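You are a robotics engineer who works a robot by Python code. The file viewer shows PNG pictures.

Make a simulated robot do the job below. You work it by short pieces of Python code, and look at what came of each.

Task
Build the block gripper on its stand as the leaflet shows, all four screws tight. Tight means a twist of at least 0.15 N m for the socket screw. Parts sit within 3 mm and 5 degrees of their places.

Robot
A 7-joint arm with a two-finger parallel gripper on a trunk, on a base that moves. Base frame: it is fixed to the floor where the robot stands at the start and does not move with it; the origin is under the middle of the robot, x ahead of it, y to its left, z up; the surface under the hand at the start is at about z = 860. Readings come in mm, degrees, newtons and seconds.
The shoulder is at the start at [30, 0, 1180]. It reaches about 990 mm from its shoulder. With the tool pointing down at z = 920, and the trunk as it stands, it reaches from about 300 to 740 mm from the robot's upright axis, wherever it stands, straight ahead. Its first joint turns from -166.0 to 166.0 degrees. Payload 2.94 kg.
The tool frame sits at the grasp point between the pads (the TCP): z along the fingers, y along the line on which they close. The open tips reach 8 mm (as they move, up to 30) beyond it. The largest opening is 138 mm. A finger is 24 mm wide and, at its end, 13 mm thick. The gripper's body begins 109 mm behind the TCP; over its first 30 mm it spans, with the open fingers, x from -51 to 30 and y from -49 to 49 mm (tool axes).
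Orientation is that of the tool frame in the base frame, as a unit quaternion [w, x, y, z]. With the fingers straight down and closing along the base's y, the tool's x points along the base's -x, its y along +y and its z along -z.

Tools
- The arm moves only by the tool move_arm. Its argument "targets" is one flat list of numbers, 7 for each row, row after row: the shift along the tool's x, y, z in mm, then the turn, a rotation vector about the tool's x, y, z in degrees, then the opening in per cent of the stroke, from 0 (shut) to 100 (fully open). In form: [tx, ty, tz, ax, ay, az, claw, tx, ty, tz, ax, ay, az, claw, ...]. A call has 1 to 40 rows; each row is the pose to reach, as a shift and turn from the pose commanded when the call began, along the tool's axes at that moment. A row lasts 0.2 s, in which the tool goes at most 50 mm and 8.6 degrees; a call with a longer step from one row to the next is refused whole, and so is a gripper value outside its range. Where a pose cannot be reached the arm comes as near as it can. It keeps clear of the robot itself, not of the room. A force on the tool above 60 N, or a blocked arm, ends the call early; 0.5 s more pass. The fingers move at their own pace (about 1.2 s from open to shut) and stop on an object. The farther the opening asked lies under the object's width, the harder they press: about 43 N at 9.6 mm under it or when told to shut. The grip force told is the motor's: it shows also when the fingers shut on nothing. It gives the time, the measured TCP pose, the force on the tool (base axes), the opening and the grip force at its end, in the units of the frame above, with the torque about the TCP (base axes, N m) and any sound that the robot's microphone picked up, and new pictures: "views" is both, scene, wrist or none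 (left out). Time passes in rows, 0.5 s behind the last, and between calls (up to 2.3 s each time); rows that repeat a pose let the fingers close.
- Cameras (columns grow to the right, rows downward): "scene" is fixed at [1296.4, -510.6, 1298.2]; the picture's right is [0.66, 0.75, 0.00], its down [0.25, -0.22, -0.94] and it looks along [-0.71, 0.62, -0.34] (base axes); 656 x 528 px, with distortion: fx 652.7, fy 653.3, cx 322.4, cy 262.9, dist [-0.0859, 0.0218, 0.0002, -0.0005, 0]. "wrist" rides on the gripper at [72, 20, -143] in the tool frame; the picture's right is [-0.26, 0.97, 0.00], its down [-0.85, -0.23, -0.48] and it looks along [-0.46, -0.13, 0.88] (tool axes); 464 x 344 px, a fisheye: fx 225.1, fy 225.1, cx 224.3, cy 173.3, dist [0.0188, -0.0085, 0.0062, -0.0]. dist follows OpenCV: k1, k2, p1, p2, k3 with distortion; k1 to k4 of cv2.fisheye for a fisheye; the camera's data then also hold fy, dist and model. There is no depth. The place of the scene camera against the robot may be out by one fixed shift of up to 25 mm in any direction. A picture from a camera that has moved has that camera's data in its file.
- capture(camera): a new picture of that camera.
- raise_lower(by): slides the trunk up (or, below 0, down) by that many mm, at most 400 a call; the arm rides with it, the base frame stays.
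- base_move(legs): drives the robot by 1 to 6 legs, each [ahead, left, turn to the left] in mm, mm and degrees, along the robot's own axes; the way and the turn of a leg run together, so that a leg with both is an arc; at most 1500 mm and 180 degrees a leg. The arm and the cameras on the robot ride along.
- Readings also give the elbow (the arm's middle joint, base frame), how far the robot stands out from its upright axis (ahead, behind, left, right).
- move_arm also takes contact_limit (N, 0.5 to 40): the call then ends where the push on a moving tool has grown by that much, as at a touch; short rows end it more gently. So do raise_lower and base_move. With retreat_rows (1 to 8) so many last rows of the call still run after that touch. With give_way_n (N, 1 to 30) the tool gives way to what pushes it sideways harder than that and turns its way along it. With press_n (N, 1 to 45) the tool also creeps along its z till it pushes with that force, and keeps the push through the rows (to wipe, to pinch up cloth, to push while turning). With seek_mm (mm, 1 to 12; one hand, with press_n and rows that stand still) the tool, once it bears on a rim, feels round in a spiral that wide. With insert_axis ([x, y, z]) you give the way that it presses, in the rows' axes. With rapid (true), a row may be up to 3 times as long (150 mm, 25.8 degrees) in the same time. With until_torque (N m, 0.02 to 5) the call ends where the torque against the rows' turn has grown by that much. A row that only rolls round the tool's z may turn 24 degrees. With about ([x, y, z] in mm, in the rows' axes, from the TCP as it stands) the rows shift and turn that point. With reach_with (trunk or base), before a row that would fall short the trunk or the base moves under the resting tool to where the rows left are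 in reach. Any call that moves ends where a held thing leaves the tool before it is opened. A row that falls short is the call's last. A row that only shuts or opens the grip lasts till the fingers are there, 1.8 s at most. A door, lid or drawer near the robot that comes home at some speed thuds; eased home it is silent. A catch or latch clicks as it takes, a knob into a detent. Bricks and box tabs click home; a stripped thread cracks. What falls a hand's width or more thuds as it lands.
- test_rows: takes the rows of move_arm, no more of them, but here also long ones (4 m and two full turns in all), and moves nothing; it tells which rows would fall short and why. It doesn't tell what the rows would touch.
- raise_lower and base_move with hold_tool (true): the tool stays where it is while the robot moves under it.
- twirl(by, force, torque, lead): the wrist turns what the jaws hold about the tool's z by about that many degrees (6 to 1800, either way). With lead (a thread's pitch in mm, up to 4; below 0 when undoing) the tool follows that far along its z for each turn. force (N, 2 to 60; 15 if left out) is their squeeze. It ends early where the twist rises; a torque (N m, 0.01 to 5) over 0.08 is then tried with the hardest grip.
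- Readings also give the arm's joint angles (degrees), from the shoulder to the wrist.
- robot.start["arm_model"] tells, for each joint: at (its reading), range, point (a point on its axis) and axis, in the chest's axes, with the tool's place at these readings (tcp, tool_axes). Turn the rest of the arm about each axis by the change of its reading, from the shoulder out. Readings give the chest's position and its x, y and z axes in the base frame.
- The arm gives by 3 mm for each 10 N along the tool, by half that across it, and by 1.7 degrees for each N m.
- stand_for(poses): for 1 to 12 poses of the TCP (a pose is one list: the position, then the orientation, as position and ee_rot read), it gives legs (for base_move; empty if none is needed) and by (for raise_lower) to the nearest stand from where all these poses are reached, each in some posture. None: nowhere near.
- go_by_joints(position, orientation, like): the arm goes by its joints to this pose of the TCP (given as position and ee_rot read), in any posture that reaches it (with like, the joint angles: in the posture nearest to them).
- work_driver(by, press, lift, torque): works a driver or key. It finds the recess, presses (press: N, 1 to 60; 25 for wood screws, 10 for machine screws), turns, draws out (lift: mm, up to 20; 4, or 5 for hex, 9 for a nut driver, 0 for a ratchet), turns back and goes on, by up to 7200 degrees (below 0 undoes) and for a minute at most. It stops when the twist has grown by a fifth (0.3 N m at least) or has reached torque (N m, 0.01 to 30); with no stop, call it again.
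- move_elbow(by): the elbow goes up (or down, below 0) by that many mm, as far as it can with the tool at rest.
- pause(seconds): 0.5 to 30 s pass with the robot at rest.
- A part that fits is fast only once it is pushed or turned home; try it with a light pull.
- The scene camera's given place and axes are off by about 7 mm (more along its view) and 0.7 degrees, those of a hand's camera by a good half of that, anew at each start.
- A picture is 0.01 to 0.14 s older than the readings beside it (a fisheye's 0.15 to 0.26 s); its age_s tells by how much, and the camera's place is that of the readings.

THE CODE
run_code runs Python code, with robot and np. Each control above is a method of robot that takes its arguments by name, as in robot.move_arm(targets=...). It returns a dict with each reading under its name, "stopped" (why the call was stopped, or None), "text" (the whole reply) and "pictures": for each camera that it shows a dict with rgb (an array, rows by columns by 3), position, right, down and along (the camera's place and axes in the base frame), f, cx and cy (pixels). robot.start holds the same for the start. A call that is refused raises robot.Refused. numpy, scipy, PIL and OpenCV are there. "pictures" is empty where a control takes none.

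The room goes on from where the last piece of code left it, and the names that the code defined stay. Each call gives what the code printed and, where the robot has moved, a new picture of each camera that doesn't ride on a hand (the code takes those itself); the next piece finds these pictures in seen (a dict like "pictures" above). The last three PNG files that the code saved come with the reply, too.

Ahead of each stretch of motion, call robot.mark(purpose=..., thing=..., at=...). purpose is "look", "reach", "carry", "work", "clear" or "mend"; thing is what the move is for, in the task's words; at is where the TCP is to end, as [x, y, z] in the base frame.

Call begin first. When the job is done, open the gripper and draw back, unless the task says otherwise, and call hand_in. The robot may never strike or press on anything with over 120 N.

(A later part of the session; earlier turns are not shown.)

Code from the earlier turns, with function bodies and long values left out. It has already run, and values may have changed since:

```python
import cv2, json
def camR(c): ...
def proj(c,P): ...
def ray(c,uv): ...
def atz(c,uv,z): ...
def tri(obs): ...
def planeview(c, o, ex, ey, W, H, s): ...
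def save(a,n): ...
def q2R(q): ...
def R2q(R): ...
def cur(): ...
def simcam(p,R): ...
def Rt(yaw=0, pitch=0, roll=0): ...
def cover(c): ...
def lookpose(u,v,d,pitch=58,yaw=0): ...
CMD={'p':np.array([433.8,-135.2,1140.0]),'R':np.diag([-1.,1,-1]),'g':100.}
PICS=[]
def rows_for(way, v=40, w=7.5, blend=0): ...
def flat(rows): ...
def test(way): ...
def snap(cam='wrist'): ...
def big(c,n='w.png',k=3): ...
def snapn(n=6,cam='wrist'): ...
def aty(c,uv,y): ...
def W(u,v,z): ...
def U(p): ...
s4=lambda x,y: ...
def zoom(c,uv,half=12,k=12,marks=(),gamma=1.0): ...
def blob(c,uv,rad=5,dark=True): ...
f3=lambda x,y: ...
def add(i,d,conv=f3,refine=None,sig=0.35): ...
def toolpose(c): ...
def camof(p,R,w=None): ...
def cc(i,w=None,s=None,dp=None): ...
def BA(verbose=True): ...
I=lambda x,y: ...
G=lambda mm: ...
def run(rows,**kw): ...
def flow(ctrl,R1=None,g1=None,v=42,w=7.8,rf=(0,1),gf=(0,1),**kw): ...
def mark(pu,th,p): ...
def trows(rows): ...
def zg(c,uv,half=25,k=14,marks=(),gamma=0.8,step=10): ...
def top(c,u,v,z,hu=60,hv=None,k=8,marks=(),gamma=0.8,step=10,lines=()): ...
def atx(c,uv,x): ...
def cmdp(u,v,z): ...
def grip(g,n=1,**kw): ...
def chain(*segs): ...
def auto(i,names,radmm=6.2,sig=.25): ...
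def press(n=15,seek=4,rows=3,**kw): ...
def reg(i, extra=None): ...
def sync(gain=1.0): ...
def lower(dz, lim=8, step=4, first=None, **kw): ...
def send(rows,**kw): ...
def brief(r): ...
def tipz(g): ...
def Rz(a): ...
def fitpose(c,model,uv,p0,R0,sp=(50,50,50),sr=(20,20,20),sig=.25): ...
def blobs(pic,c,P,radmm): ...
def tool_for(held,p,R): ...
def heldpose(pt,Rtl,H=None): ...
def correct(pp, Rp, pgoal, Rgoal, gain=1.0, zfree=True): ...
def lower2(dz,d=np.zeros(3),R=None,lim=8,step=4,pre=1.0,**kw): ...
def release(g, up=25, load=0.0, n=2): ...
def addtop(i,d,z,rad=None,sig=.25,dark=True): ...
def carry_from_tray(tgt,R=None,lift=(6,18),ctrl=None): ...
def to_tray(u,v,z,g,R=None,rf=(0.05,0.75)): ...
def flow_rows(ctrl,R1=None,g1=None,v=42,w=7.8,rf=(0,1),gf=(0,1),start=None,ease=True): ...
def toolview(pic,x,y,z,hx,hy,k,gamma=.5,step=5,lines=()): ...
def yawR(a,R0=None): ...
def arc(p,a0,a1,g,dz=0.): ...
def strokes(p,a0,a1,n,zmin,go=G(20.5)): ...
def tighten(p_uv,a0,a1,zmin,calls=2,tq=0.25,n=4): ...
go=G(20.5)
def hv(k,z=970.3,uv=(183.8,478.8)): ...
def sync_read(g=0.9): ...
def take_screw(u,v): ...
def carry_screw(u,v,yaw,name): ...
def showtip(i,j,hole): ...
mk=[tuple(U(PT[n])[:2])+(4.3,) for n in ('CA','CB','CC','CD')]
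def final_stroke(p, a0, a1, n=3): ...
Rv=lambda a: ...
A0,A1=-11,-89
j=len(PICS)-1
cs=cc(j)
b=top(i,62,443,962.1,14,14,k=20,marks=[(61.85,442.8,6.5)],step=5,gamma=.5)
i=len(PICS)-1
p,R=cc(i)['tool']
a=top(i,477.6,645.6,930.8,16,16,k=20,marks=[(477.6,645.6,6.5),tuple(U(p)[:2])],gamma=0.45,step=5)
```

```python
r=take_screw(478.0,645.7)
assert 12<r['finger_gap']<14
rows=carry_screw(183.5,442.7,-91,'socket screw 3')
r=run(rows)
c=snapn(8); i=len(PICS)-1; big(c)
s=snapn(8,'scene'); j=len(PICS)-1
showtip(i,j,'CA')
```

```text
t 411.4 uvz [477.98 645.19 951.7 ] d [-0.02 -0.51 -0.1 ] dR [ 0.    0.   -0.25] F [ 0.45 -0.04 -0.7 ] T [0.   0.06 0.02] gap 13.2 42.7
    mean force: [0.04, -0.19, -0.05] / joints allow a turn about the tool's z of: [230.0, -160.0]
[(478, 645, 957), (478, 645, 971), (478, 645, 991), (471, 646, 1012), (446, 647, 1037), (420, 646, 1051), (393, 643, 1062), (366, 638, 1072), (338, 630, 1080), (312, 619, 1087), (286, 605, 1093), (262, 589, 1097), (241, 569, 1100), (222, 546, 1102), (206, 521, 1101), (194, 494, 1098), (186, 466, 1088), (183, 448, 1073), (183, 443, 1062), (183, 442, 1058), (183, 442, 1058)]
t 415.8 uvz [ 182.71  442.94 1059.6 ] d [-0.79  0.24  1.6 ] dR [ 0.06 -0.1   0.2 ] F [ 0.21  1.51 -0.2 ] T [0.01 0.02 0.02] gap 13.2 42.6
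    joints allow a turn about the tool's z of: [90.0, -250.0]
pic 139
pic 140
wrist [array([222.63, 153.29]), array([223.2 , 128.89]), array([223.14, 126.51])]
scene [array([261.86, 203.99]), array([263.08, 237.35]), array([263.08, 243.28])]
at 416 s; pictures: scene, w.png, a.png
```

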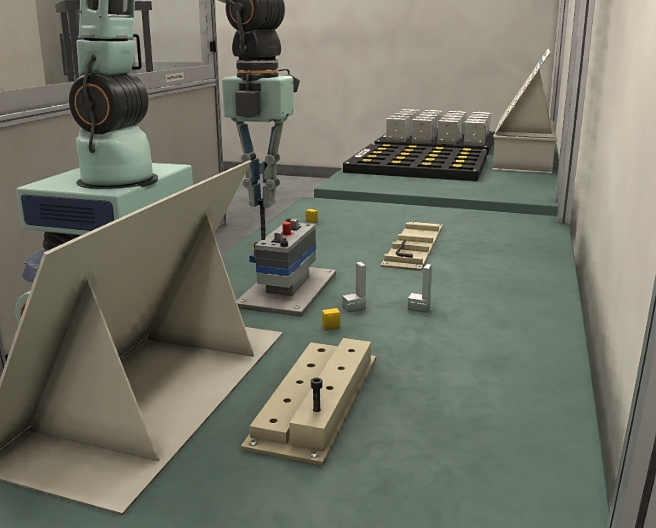

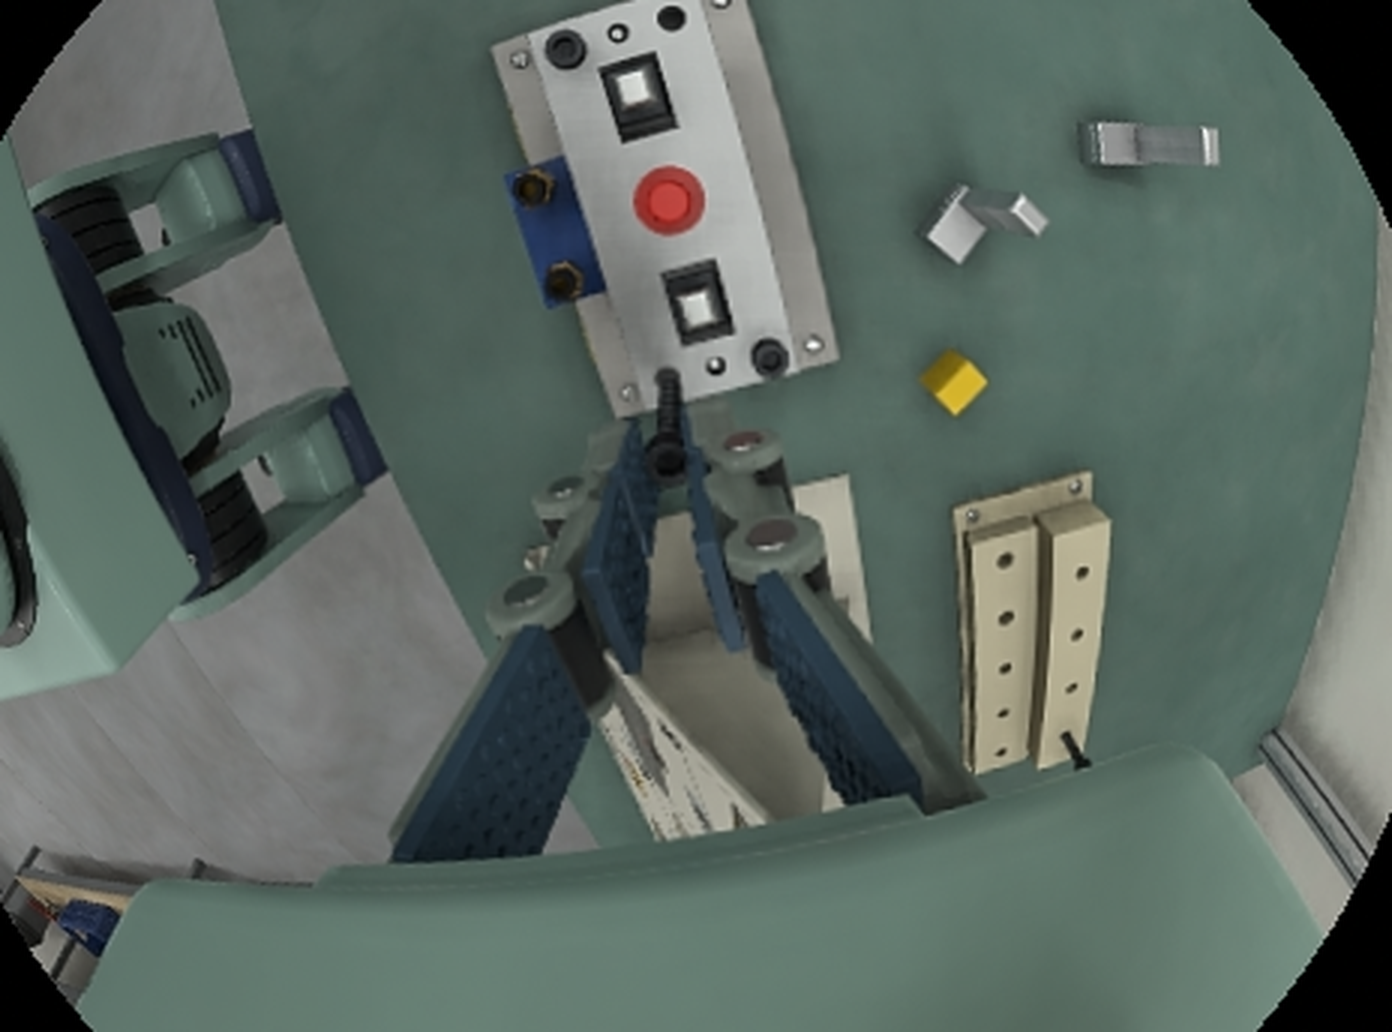

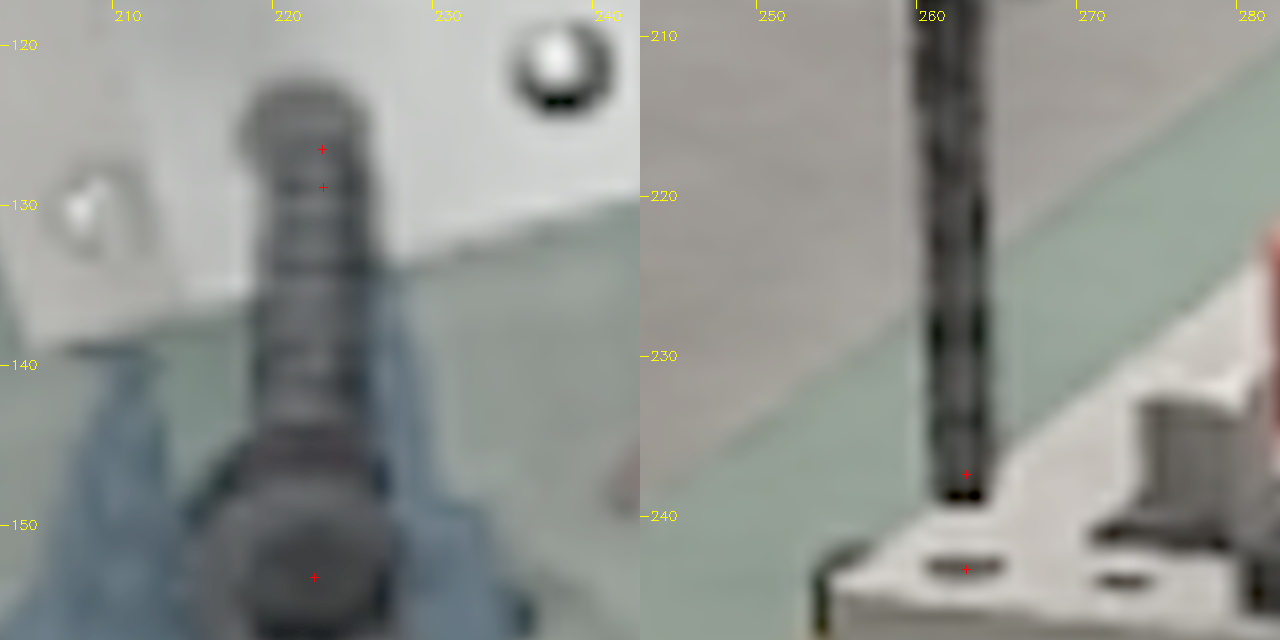

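```python
def insert_screw(u,v,tipoff=(0,0)):
    pa=U(cur()[0])
    d=W(u-tipoff[0]-pa[0],v-tipoff[1]-pa[1],0)*0.6
    r=lower2(pa[2]-1006,d,lim=6,step=5,pre=3)
    if r['stopped']: return r
    pa=U(cur()[0]); d=W(u-tipoff[0]-pa[0],v-tipoff[1]-pa[1],0)*0.8; print('corr',U(d))
    return lower2(pa[2]-992,d,lim=5,step=3,pre=1.5)
r=insert_screw(183.6,442.5)
```

```text
t 418.6 uvz [ 183.29  442.35 1004.1 ] d [-0.75 -0.09 -0.3 ] dR [ 0.1   0.06 -0.22] F [0.31 0.51 0.1 ] T [-0.01  0.04  0.  ] gap 13.2 43.3
    joints allow a turn about the tool's z of: [160.0, -260.0]
corr [0.25 0.12 0.  ]
t 420.2 uvz [184.49 443.38 994.6 ] d [0.21 0.82 0.  ] dR [ 0.16 -0.04 -0.22] F [0.05 0.09 1.1 ] T [-0.    0.04 -0.01] gap 13.2 42.6
    joints allow a turn about the tool's z of: [160.0, -310.0] / stopped in row 5: the force on the tool changed by as much as was asked; the commanded pose now lies on the row's line, as far along as the tool got
at 420 s; pictures: scene
```

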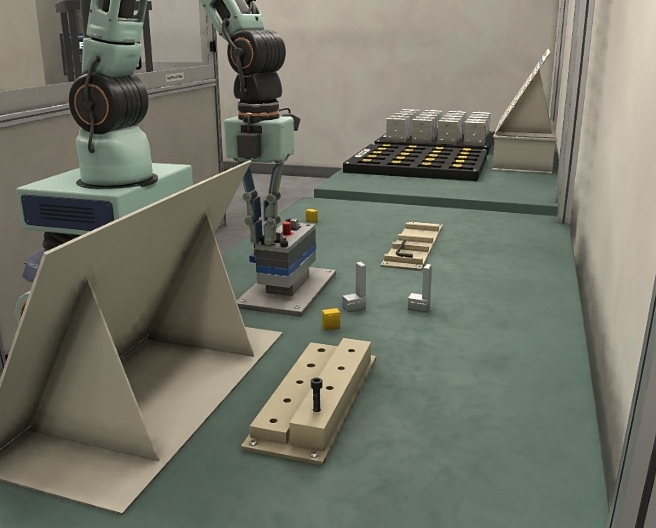

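```python
def run_down(u,v,a_now,A0,A1,name,nmore=16):
    p=W(u,v,CMD['p'][2]); mark('work',name,W(u,v,993))
    seq=[a_now+(A1-a_now)*f for f in (0.09,0.27,0.5,0.73,0.91,1)]
    r=send([(p,Rt(a_now),0)]+[(p,Rt(a),0) for a in seq],press_n=5,until_torque=0.35)
    if r['stopped']: return r
    p=W(u,v,max(CMD['p'][2],993.3))
    r=send([(p,Rt(A1),go)]+arc(p,A1,A0,go)+[(p,Rt(A0),0)]+strokes(p,A0,A1,3,993.3))
    if r['stopped']: return r
    return tighten((u,v),A0,A1,993.3,calls=nmore//4,tq=0.38)
A0,A1=-89,-170
t=trows(arc(CMD['p'],-91,-170,0)); print(t if isinstance(t,str) else t)
```

```text
every row is in reach
None
at 420 s; pictures: scene
```

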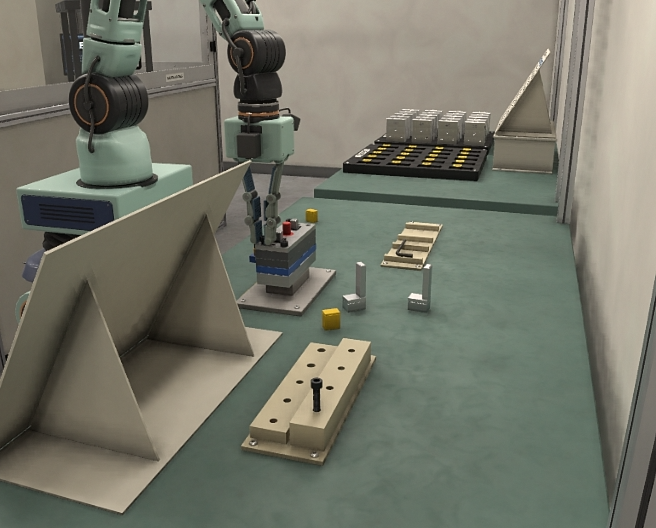

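```python
r=run_down(183.7,442.5,-91,A0,A1,'socket screw 3')
if not r['stopped']: prof=final_stroke(CMD['p'].copy(),A0,A1,5)
c=snapn(6); big(c)
```

```text
t 422.6 uvz [184.4  442.84 994.2 ] d [0.7  0.34 0.  ] dR [ 0.11 -0.02 -0.14] F [-2.03 -1.23  4.1 ] T [-0.01 -0.05  0.06] gap 12.9 42.8
    joints allow a turn about the tool's z of: [80.0, -360.0]
t 434.0 uvz [183.78 444.51 993.  ] d [ 0.08  2.01 -0.36] dR [ 0.21 -0.14  0.04] F [1.87 0.39 0.7 ] T [0.03 0.01 0.  ] gap 12.9 42.9
    joints allow a turn about the tool's z of: [160.0, -310.0]
t 445.8 uvz [184.59 442.38 992.3 ] d [ 0.89 -0.12 -1.  ] dR [ 0.16 -0.04 -0.11] F [-0.31  2.76  0.3 ] T [ 0.07 -0.03  0.  ] gap 12.9 42.8
    joints allow a turn about the tool's z of: [160.0, -310.0]
t 457.7 uvz [185.3  442.77 993.9 ] d [1.6  0.27 0.6 ] dR [ 0.16 -0.04 -0.01] F [-0.74  3.02 -1.2 ] T [0.07 0.   0.02] gap 12.9 42.8
    joints allow a turn about the tool's z of: [160.0, -310.0]
t 469.5 uvz [185.69 442.65 993.5 ] d [1.99 0.15 0.2 ] dR [ 0.41 -0.03 -0.01] F [0.72 2.72 0.5 ] T [ 0.12 -0.01  0.01] gap 13.1 42.4
    joints allow a turn about the tool's z of: [160.0, -310.0]
t 480.4 uvz [185.07 442.79 993.5 ] d [1.37 0.29 0.2 ] dR [ 0.04  0.16 -0.01] F [-0.81  3.3   0.4 ] T [ 0.08 -0.02  0.01] gap 13.1 43.4
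    joints allow a turn about the tool's z of: [160.0, -310.0]
t 481.4 uvz [185.24 442.69 993.8 ] d [1.54 0.19 0.5 ] dR [ 0.21  0.09 -0.01] F [-2.12  2.1   2.9 ] T [0.   0.   0.08] gap 12.6 43.0
    joints allow a turn about the tool's z of: [140.0, -320.0]
t 482.3 uvz [185.19 442.6  994.1 ] d [1.49 0.1  0.8 ] dR [ 0.19 -0.31  0.18] F [2.53 1.28 0.  ] T [ 0.07 -0.06  0.15] gap 11.9 43.0
    joints allow a turn about the tool's z of: [130.0, -290.0]
t 483.2 uvz [183.05 442.15 995.1 ] d [-0.65 -0.35  1.8 ] dR [-0.08 -0.35  0.54] F [2.01 1.59 2.  ] T [ 0.03 -0.07  0.36] gap 11.9 43.1
    joints allow a turn about the tool's z of: [110.0, -360.0]
t 484.2 uvz [182.86 442.61 995.3 ] d [-0.84  0.11  2.  ] dR [-0.01 -0.11  0.07] F [1.66 3.9  1.1 ] T [ 0.08 -0.13  0.18] gap 13.4 42.7
    joints allow a turn about the tool's z of: [90.0, -360.0]
t 485.1 uvz [183.04 441.56 995.4 ] d [-0.66 -0.94  2.1 ] dR [ 0.2  -0.15 -0.1 ] F [1.38 2.09 5.  ] T [ 0.05 -0.1   0.05] gap 13.4 42.2
    joints allow a turn about the tool's z of: [80.0, -360.0]
[(-105, 0.08, 12.6), (-121, 0.15, 11.9), (-138, 0.36, 11.9), (-154, 0.18, 13.4), (-170, 0.05, 13.4)]
pic 141
at 485 s; pictures: scene, w.png
```

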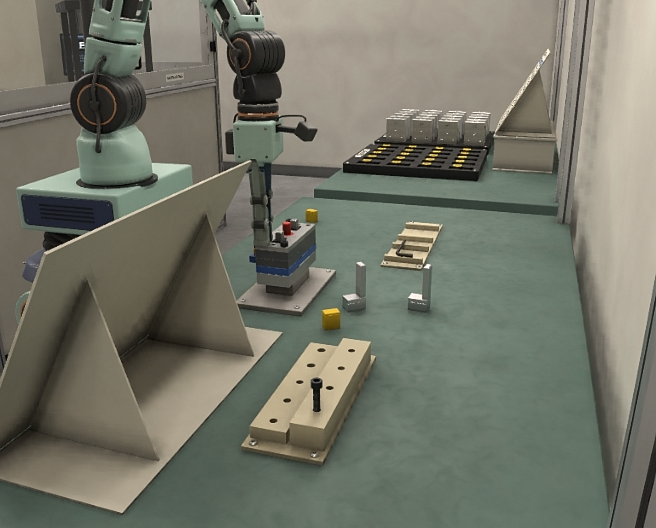

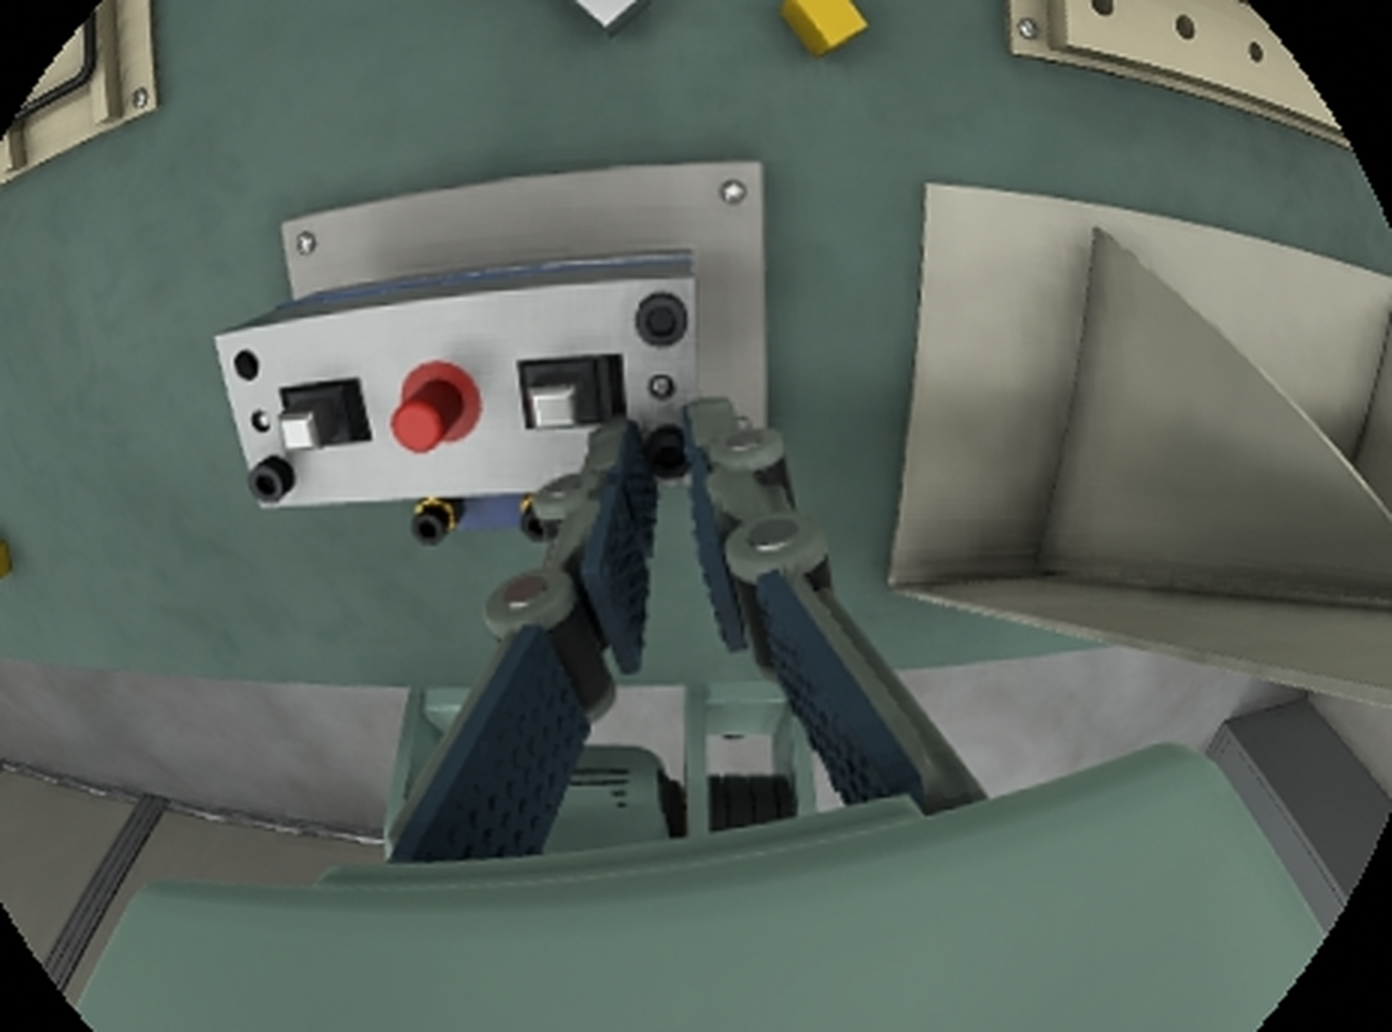

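```python
p=W(183.9,442.6,992.4)
r=send([(CMD['p'],Rt(A1),go)]+arc(p,A1,A0,go)+[(p,Rt(A0),0)])
prof=final_stroke(p,A0,A1+8,6)
c=snapn(8); i=len(PICS)-1
save(np.vstack([top(i,122.8,460.8,962.1,80,36,k=8,marks=mk),top(i,122.8,460.8,976,80,20,k=8,step=5)]),'a.png')
```

```text
t 487.6 uvz [183.41 443.33 992.7 ] d [-0.49  0.73  0.3 ] dR [ 0.16 -0.04  0.14] F [-0.75  1.86  0.6 ] T [0.02 0.03 0.08] gap 12.9 42.9
    joints allow a turn about the tool's z of: [160.0, -310.0]
t 488.5 uvz [183.24 443.43 992.7 ] d [-0.66  0.83  0.3 ] dR [0.16 0.2  0.47] F [ 1.08  0.63 -0.4 ] T [-0.05  0.01  0.27] gap 13.3 43.3
    joints allow a turn about the tool's z of: [150.0, -270.0]
t 489.4 uvz [183.52 443.5  992.7 ] d [-0.38  0.9   0.3 ] dR [0.26 0.32 0.31] F [ 0.46  2.88 -0.4 ] T [-0.04  0.03  0.1 ] gap 12.7 43.2
    joints allow a turn about the tool's z of: [130.0, -330.0]
t 490.4 uvz [183.77 443.34 992.7 ] d [-0.13  0.74  0.3 ] dR [ 0.09  0.14 -0.09] F [-0.28  3.21  0.4 ] T [0.04 0.05 0.17] gap 13.4 43.5
    joints allow a turn about the tool's z of: [120.0, -340.0]
t 491.3 uvz [183.82 442.26 993.1 ] d [-0.08 -0.34  0.7 ] dR [ 0.03 -0.34  0.1 ] F [ 1.64  3.1  -0.4 ] T [0.08 0.03 0.11] gap 13.4 42.8
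    joints allow a turn about the tool's z of: [110.0, -360.0]
t 492.2 uvz [184.06 441.89 993.1 ] d [ 0.16 -0.71  0.7 ] dR [0.12 0.23 0.37] F [-0.19  2.57  0.2 ] T [0.02 0.02 0.22] gap 12.9 42.8
    joints allow a turn about the tool's z of: [100.0, -360.0]
t 493.0 uvz [183.9  441.63 993.1 ] d [ 0.   -0.97  0.7 ] dR [0.25 0.2  0.58] F [0.19 0.7  0.7 ] T [-0.05 -0.02  0.22] gap 13.4 42.6
    joints allow a turn about the tool's z of: [80.0, -330.0]
[(-101, 0.27, 13.3), (-113, 0.1, 12.7), (-126, 0.17, 13.4), (-138, 0.11, 13.4), (-150, 0.22, 12.9), (-162, 0.22, 13.4)]
pic 142
at 493 s; pictures: scene, a.png
```

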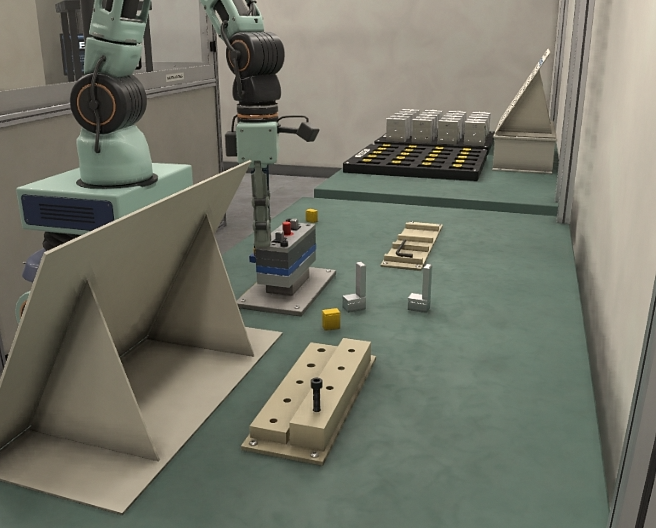

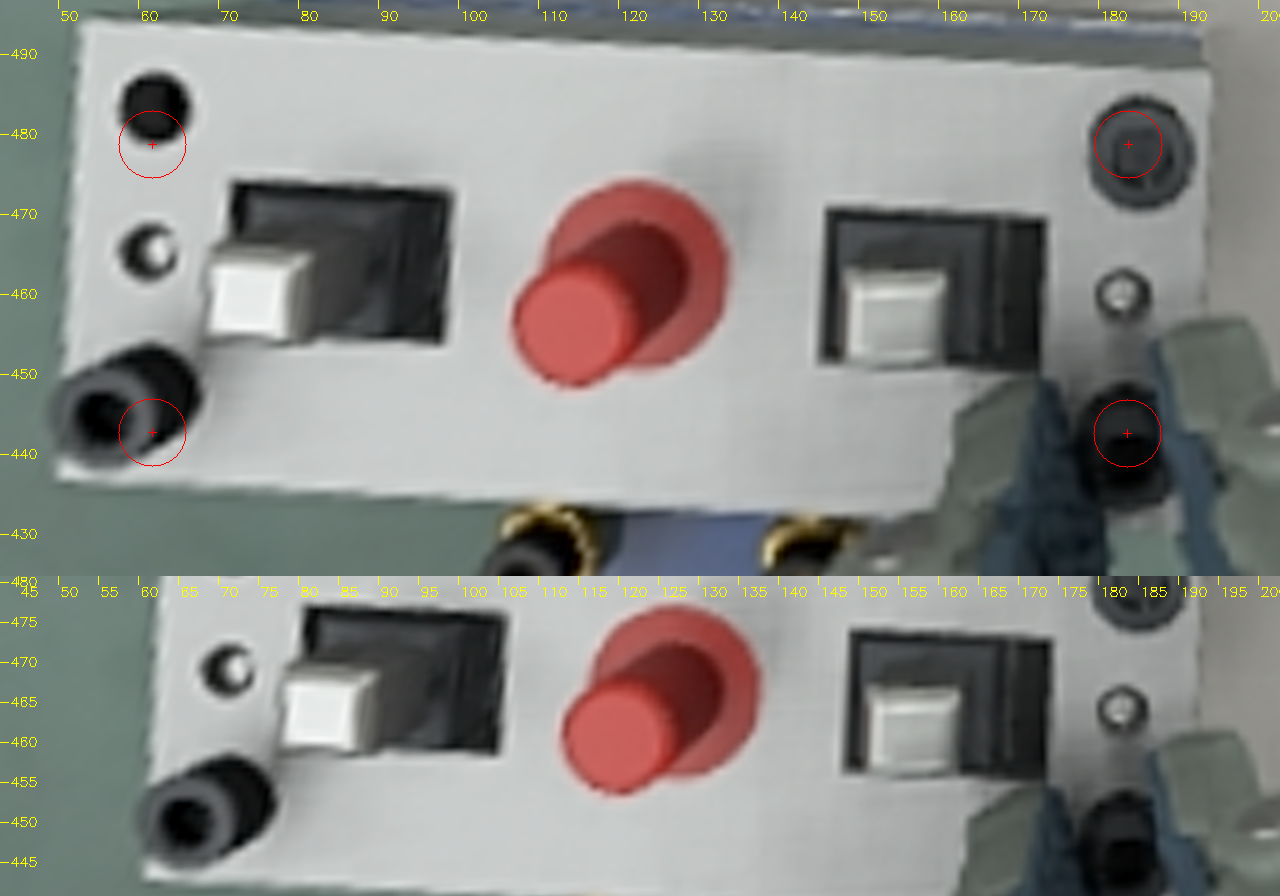

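```python
c=snapn(8); i=len(PICS)-1
ims=[]
for k in (93,111,126,128,139,141):
    im=top(k,122.8,461,976,60,11,k=9,step=5); cv2.putText(im,str(k),(520,190),0,.7,(0,255,0),2); ims.append(im)
save(np.vstack(ims),'a.png')
```

```text
pic 143
at 493 s; pictures: a.png
```

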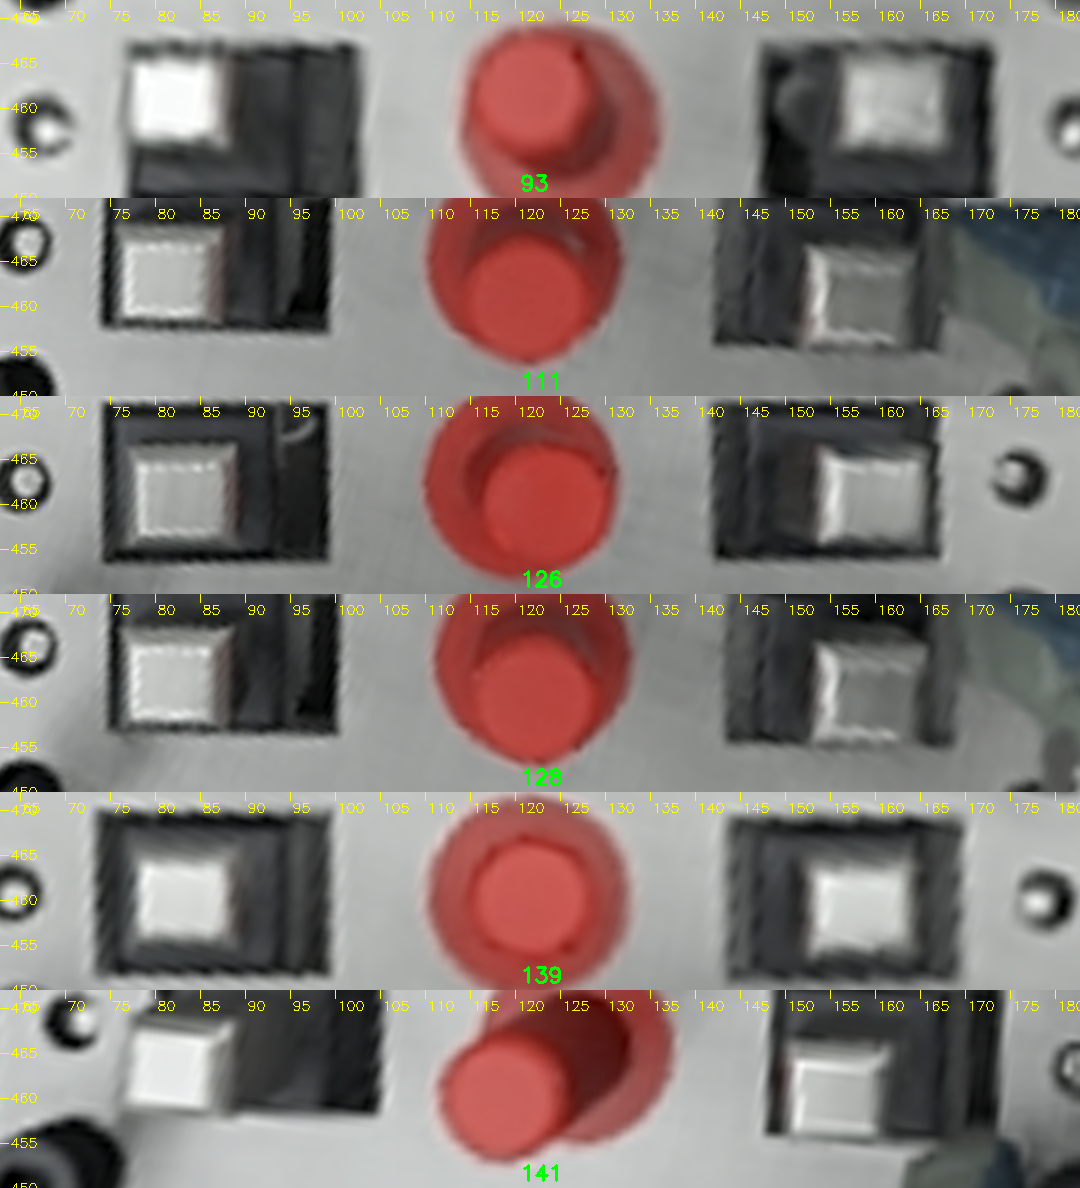

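```python
mark('clear','socket screw 3',CMD['p']+[0,0,30])
r=run(release(go,30,0))
mark('reach','socket screw 4',W(528.5,645.9,951.5))
r=to_tray(528.5,645.9,969,21,rf=(0.02,0.9))
c=snapn(); i=len(PICS)-1
p,R=cc(i)['tool']
a=top(i,528.5,645.9,930.8,16,16,k=20,marks=[(528.5,645.9,6.5),tuple(U(p)[:2])],gamma=0.45,step=5)
save(a,'a.png')
```

```text
t 494.3 uvz [ 184.73  442.41 1022.5 ] d [ 0.83 -0.19  0.1 ] dR [ 0.15  0.33 -0.03] F [-0.03  0.72 -0.3 ] T [ 0.03 -0.01  0.  ] gap 20.8 0.1
    joints allow a turn about the tool's z of: [30.0, -320.0]
[(183, 452, 1033), (186, 470, 1041), (190, 489, 1044), (198, 507, 1045), (208, 524, 1046), (219, 540, 1045), (232, 554, 1044), (247, 568, 1043), (262, 579, 1042), (278, 590, 1040), (295, 600, 1038), (313, 608, 1036), (331, 616, 1034), (349, 623, 1032), (367, 629, 1029), (386, 634, 1027), (405, 638, 1024), (424, 641, 1020), (443, 644, 1016), (462, 646, 1012), (480, 648, 1006), (501, 648, 998), (522, 647, 984), (527, 646, 973), (528, 645, 969), (528, 645, 969)]
t 499.6 uvz [529.42 644.42 968.2 ] d [ 0.92 -1.48 -0.8 ] dR [ 0.    0.   -0.11] F [-0.15  0.33  0.1 ] T [ 0.01 -0.02 -0.01] gap 20.8 0.0
    joints allow a turn about the tool's z of: [220.0, -150.0]
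pic 144
at 500 s; pictures: scene, a.png
```

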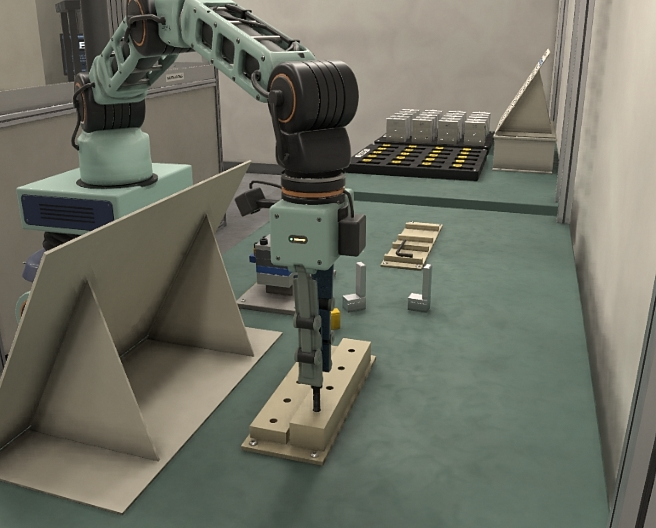

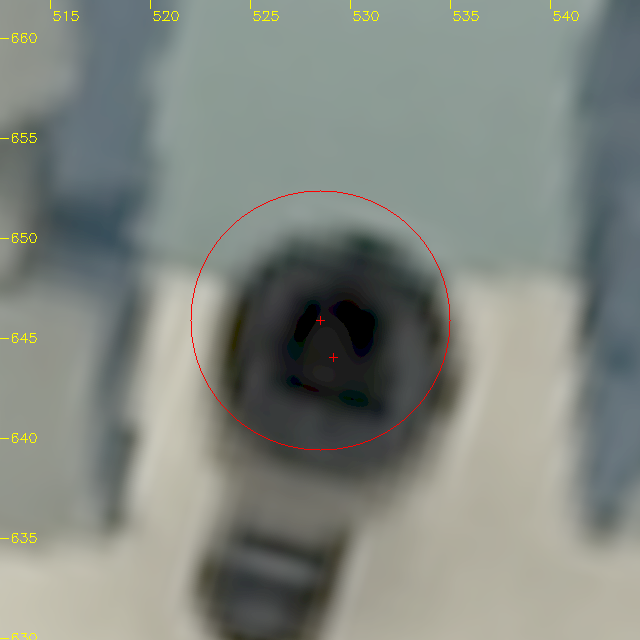

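```python
r=take_screw(528.6,645.4)
assert 12<r['finger_gap']<14
rows=carry_screw(61.5,479.4,89,'socket screw 4')
r=run(rows)
c=snapn(8); i=len(PICS)-1; big(c)
s=snapn(8,'scene'); j=len(PICS)-1
showtip(i,j,'CD')
```

```text
t 501.1 uvz [528.01 644.22 951.5 ] d [-0.59 -1.18 -0.3 ] dR [ 0.11 -0.03 -0.11] F [-0.14 -0.62  0.1 ] T [0.   0.   0.02] gap 13.4 43.1
    mean force: [0.03, 0.08, -0.22] / joints allow a turn about the tool's z of: [220.0, -150.0]
[(528, 645, 957), (528, 645, 971), (528, 645, 991), (521, 646, 1012), (489, 647, 1037), (454, 647, 1052), (418, 645, 1064), (381, 641, 1073), (344, 635, 1081), (307, 626, 1087), (270, 616, 1092), (234, 603, 1097), (199, 588, 1100), (165, 570, 1102), (133, 550, 1102), (103, 526, 1098), (76, 500, 1088), (64, 484, 1073), (61, 479, 1062), (61, 479, 1058), (61, 479, 1058)]
t 505.4 uvz [  60.76  480.   1058.6 ] d [-0.74  0.6   0.6 ] dR [-0.2  -0.11 -0.22] F [0.69 0.17 0.2 ] T [-0.01  0.01  0.  ] gap 13.4 42.6
    joints allow a turn about the tool's z of: [250.0, -100.0]
pic 145
pic 146
wrist [array([222.63, 153.29]), array([223.2 , 128.89]), array([224.16, 125.35])]
scene [array([308.01, 189.08]), array([308.24, 219.82]), array([307.44, 224.73])]
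at 505 s; pictures: scene, w.png, a.png
```

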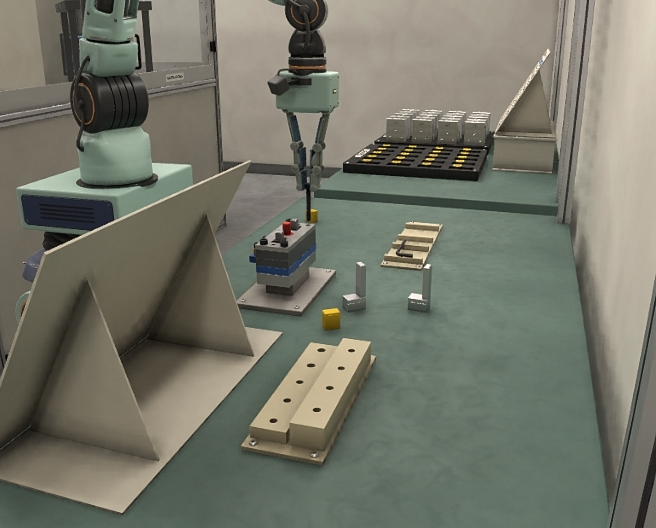

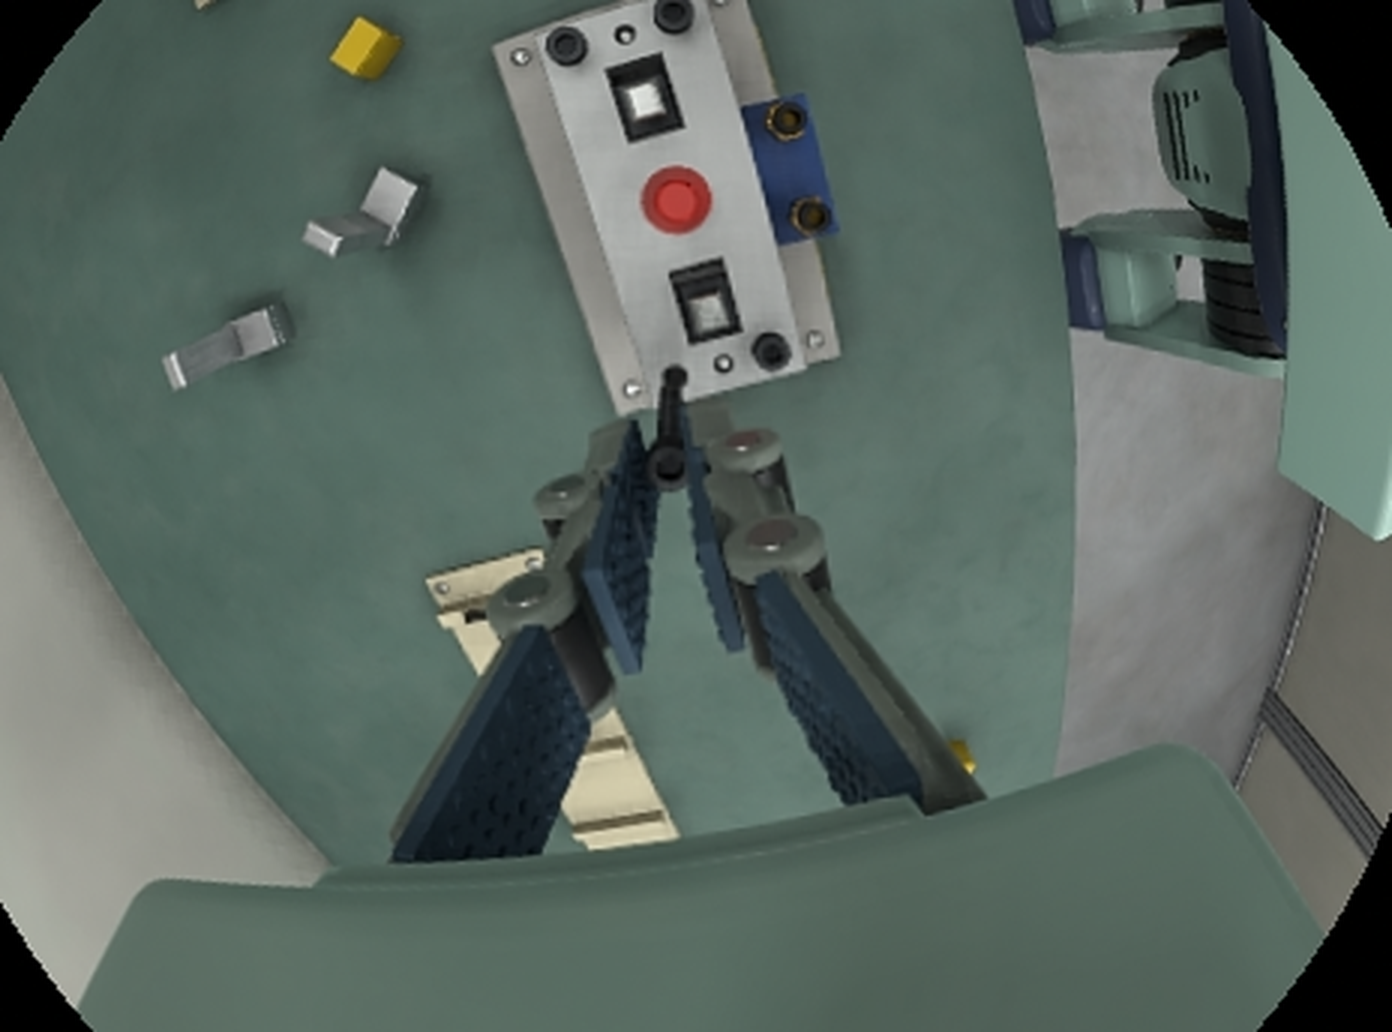

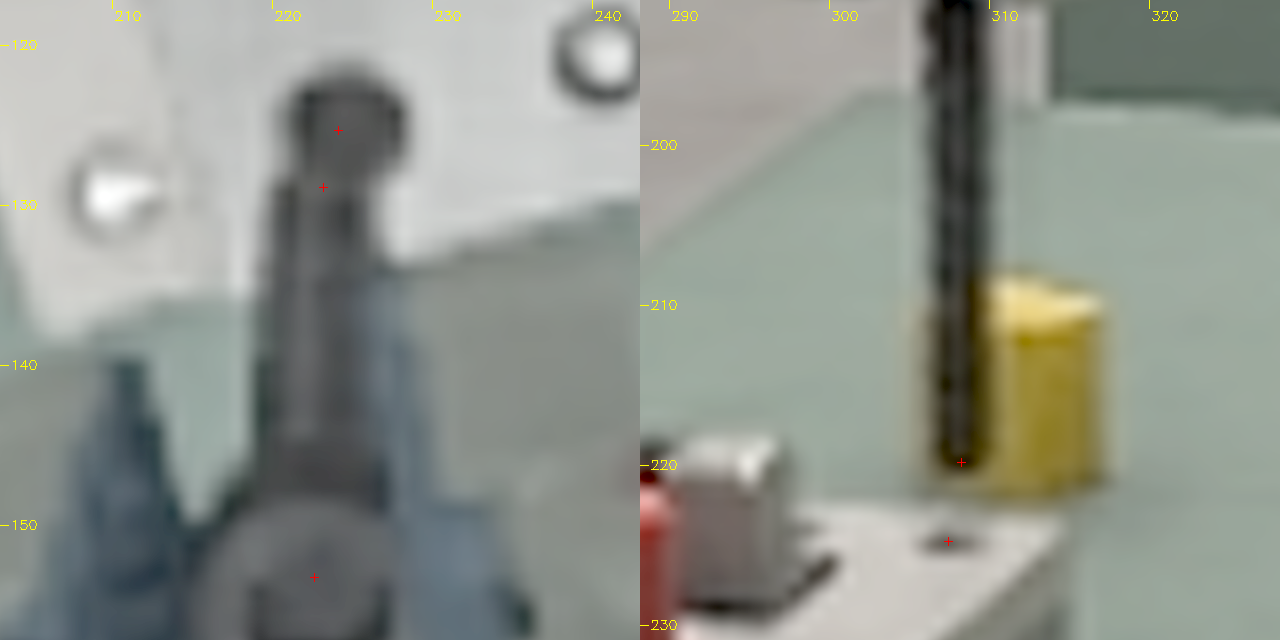

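```python
r=insert_screw(61.85,478.8,tipoff=(-0.8,0))
```

```text
t 508.0 uvz [  63.63  480.49 1007.2 ] d [0.99 1.81 1.8 ] dR [-0.21  0.15 -0.22] F [-1.77 -0.8   0.4 ] T [0.   0.12 0.  ] gap 13.4 43.0
    joints allow a turn about the tool's z of: [260.0, -150.0]
corr [-0.78 -1.35  0.  ]
t 509.9 uvz [ 62.09 478.73 993.6 ] d [0.24 1.4  0.  ] dR [-0.2  -0.11 -0.37] F [ 0.38  0.24 -0.3 ] T [0.01 0.04 0.02] gap 13.4 42.5
    joints allow a turn about the tool's z of: [310.0, -150.0] / stopped in row 6: the force on the tool changed by as much as was asked; the commanded pose now lies on the row's line, as far along as the tool got
at 510 s; pictures: scene
```

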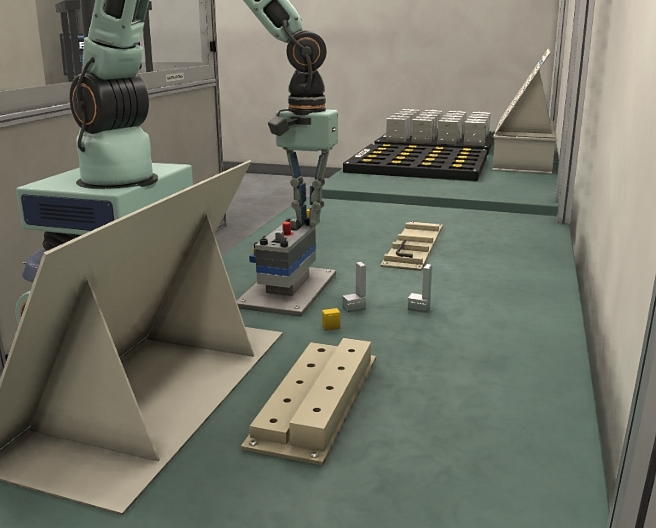

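```python
A0,A1=90,12
r=run_down(61.4,477.9,89,A0,A1,'socket screw 4')
if not r['stopped']: prof=final_stroke(CMD['p']-[0,0,0.6],A0,A1,6)
```

```text
t 511.7 uvz [ 61.99 478.56 993.3 ] d [0.59 0.66 0.  ] dR [-0.34  0.06  0.07] F [ 2.12 -1.52  3.5 ] T [ 0.03 -0.03 -0.02] gap 13.4 42.8
    joints allow a turn about the tool's z of: [240.0, -220.0]
t 521.8 uvz [ 61.72 479.66 992.6 ] d [ 0.32  1.76 -0.7 ] dR [-0.2  -0.11 -0.04] F [-0.51 -1.8   0.6 ] T [-0.08  0.    0.  ] gap 12.8 43.3
    joints allow a turn about the tool's z of: [310.0, -150.0]
t 534.1 uvz [ 60.88 479.23 992.4 ] d [-0.52  1.33 -0.9 ] dR [-0.06  0.1   0.22] F [-1.44 -0.65  6.4 ] T [-0.03 -0.02 -0.04] gap 12.8 42.5
    joints allow a turn about the tool's z of: [310.0, -150.0]
t 547.1 uvz [ 61.24 479.25 992.5 ] d [-0.16  1.35 -0.8 ] dR [-0.06  0.1   0.22] F [-2.51 -0.47  1.1 ] T [-0.05  0.04  0.01] gap 13.3 43.0
    joints allow a turn about the tool's z of: [310.0, -150.0]
t 558.1 uvz [ 61.43 479.36 992.4 ] d [ 0.03  1.46 -0.9 ] dR [-0.21  0.14  0.12] F [-1.68 -0.27  1.3 ] T [-0.02  0.04  0.04] gap 13.3 43.0
    joints allow a turn about the tool's z of: [310.0, -150.0]
t 570.6 uvz [ 61.07 479.35 994.3 ] d [-0.33  1.45  1.  ] dR [-0.16  0.04 -0.19] F [-0.34  0.21  0.2 ] T [ 0.03 -0.01 -0.03] gap 12.8 42.7
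    joints allow a turn about the tool's z of: [310.0, -150.0]
t 571.6 uvz [ 61.39 479.5  994.5 ] d [-0.01  1.6   1.8 ] dR [-0.11 -0.04  0.34] F [-1.03 -4.4   5.7 ] T [-0.13  0.02  0.28] gap 11.7 43.5
    joints allow a turn about the tool's z of: [300.0, -160.0]
t 572.5 uvz [ 61.67 479.57 994.5 ] d [0.27 1.67 1.8 ] dR [-0.14  0.08  0.78] F [-1.34 -1.06  5.7 ] T [-0.01  0.01  0.42] gap 12.0 42.4
    joints allow a turn about the tool's z of: [290.0, -170.0]
t 573.4 uvz [ 61.7  480.02 993.6 ] d [0.3  2.12 0.9 ] dR [0.   0.   0.57] F [ 0.26 -2.26  4.9 ] T [-0.03 -0.03  0.3 ] gap 13.1 43.0
    joints allow a turn about the tool's z of: [270.0, -190.0]
t 574.2 uvz [ 61.93 480.   993.6 ] d [0.53 2.1  0.9 ] dR [ 0.01 -0.11  0.42] F [-0.3  -1.46  4.8 ] T [-0.02  0.    0.23] gap 13.3 42.8
    joints allow a turn about the tool's z of: [260.0, -200.0]
t 575.2 uvz [ 61.38 479.28 993.1 ] d [-0.02  1.38  0.4 ] dR [-0.01 -0.11  0.09] F [-0.86 -0.06  5.1 ] T [-0.04  0.    0.02] gap 12.8 43.1
    joints allow a turn about the tool's z of: [250.0, -210.0]
t 576.1 uvz [ 61.41 479.14 993.  ] d [0.01 1.24 0.3 ] dR [-0.06 -0.34 -0.14] F [1.05 0.77 4.5 ] T [ 0.   -0.04 -0.08] gap 11.8 43.3
    joints allow a turn about the tool's z of: [240.0, -220.0]
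[(77, 0.28, 11.7), (64, 0.42, 12.0), (51, 0.3, 13.1), (38, 0.23, 13.3), (25, 0.02, 12.8), (12, -0.08, 11.8)]
at 576 s; pictures: scene
```

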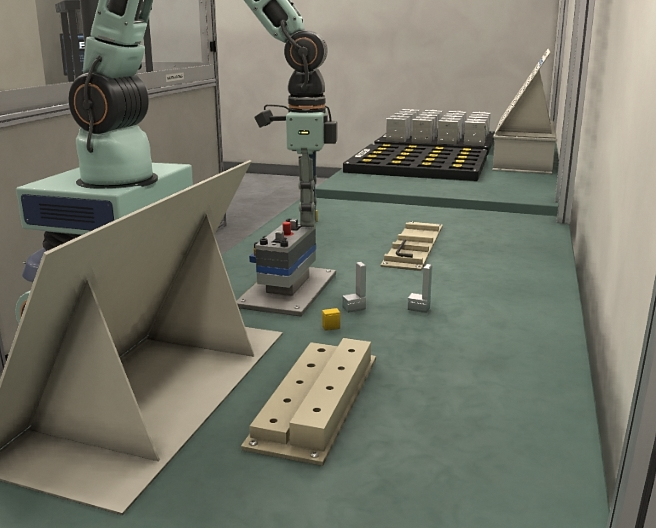

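```python
mark('clear','socket screw 4',CMD['p']+[0,0,24])
r=run(release(go,24,0))
sync_read(0.7)
mark('reach','socket screw 1',W(183.8,479,994))
tg=W(183.8,479.0,1008)
rows=flow_rows([CMD['p']+[0,0,14],W(183.8,479,1040),tg],Rt(-16),go)
print([tuple(int(x) for x in U(x[0])) for x in rows])
r=run(rows)
c=snapn(8); i0=len(PICS)-1
sync_read(0.6)
p=W(183.8,478.9,993.8)
r=send([(p+[0,0,7],Rt(-16),go),(p+[0,0,1.5],Rt(-16),go),(p,Rt(-16),go),(p,Rt(-16),0)])
mark('work','socket screw 1',p)
prof=final_stroke(p,-16,-88,6)
r=run(release(go,24,0))
c=snapn(8); i=len(PICS)-1
def hv2(k,uv):
    return top(k,uv[0],uv[1],970.1,9,9,k=18,gamma=.4,step=5)
save(np.hstack([hv2(k,(183.8,478.8)) for k in (139,141,145,i0,i)]),'a.png'); big(c)
```

```text
t 577.8 uvz [  62.45  478.74 1015.5 ] d [ 1.05  0.84 -1.2 ] dR [ 0.07 -0.25 -0.51] F [ 0.26 -0.16  0.5 ] T [-0.02 -0.01  0.02] gap 20.5 0.1
    joints allow a turn about the tool's z of: [240.0, -230.0]
[(75, 478, 1023), (104, 478, 1028), (133, 478, 1029), (161, 478, 1025), (178, 478, 1018), (183, 478, 1011), (183, 478, 1008), (183, 479, 1008)]
t 579.6 uvz [ 182.56  480.32 1007.5 ] d [-1.24  1.32 -0.5 ] dR [ 0.    0.   -0.15] F [ 0.09  0.53 -1.3 ] T [-0.01 -0.    0.02] gap 20.5 0.0
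    joints allow a turn about the tool's z of: [230.0, -230.0]
pic 147
t 581.1 uvz [184.58 479.22 995.3 ] d [0.78 0.32 1.5 ] dR [ 0.    0.   -0.15] F [ 0.38 -0.34  0.2 ] T [ 0.01  0.01 -0.01] gap 13.0 42.6
    joints allow a turn about the tool's z of: [230.0, -230.0]
t 582.0 uvz [184.6  479.44 995.3 ] d [0.8  0.54 1.5 ] dR [ 0.2  -0.11 -0.12] F [2.1  0.95 3.  ] T [ 0.    0.   -0.09] gap 12.3 42.9
    joints allow a turn about the tool's z of: [210.0, -250.0]
t 583.0 uvz [184.67 479.17 995.5 ] d [0.87 0.27 1.7 ] dR [ 0.09 -0.07  0.41] F [ 2.62 -0.3   3.1 ] T [-0.03 -0.07  0.27] gap 11.5 42.7
    joints allow a turn about the tool's z of: [200.0, -260.0]
t 583.8 uvz [182.7  479.78 995.7 ] d [-1.1   0.88  1.9 ] dR [ 0.09 -0.08  0.86] F [ 2.28 -0.68  5.5 ] T [-0.01 -0.08  0.28] gap 12.7 42.8
    joints allow a turn about the tool's z of: [190.0, -270.0]
t 584.6 uvz [182.44 479.93 995.6 ] d [-1.36  1.03  1.8 ] dR [-0.09 -0.24  0.37] F [0.88 0.29 2.5 ] T [0.02 0.01 0.19] gap 13.1 42.9
    joints allow a turn about the tool's z of: [180.0, -280.0]
t 586.0 uvz [182.63 480.05 995.5 ] d [-1.17  1.15  1.7 ] dR [ 0.07 -0.09  0.01] F [-3.05 -0.02  0.4 ] T [-0.04  0.06 -0.02] gap 13.1 43.1
    joints allow a turn about the tool's z of: [170.0, -290.0]
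t 587.4 uvz [184.7  479.61 994.9 ] d [0.9  0.71 1.1 ] dR [-0.06  0.1  -0.09] F [-0.43  0.26  0.2 ] T [ 0.02 -0.   -0.04] gap 12.4 42.8
    joints allow a turn about the tool's z of: [150.0, -310.0]
[(-28, -0.09, 12.3), (-40, 0.27, 11.5), (-52, 0.28, 12.7), (-64, 0.19, 13.1), (-76, -0.02, 13.1), (-88, -0.04, 12.4)]
t 588.7 uvz [ 184.45  477.66 1021.1 ] d [ 0.65 -1.24  3.3 ] dR [ 0.    0.   -0.34] F [ 0.16  0.26 -0.3 ] T [-0.02  0.01  0.04] gap 19.8 0.1
    joints allow a turn about the tool's z of: [150.0, -310.0]
pic 148
at 589 s; pictures: scene, a.png, w.png
```

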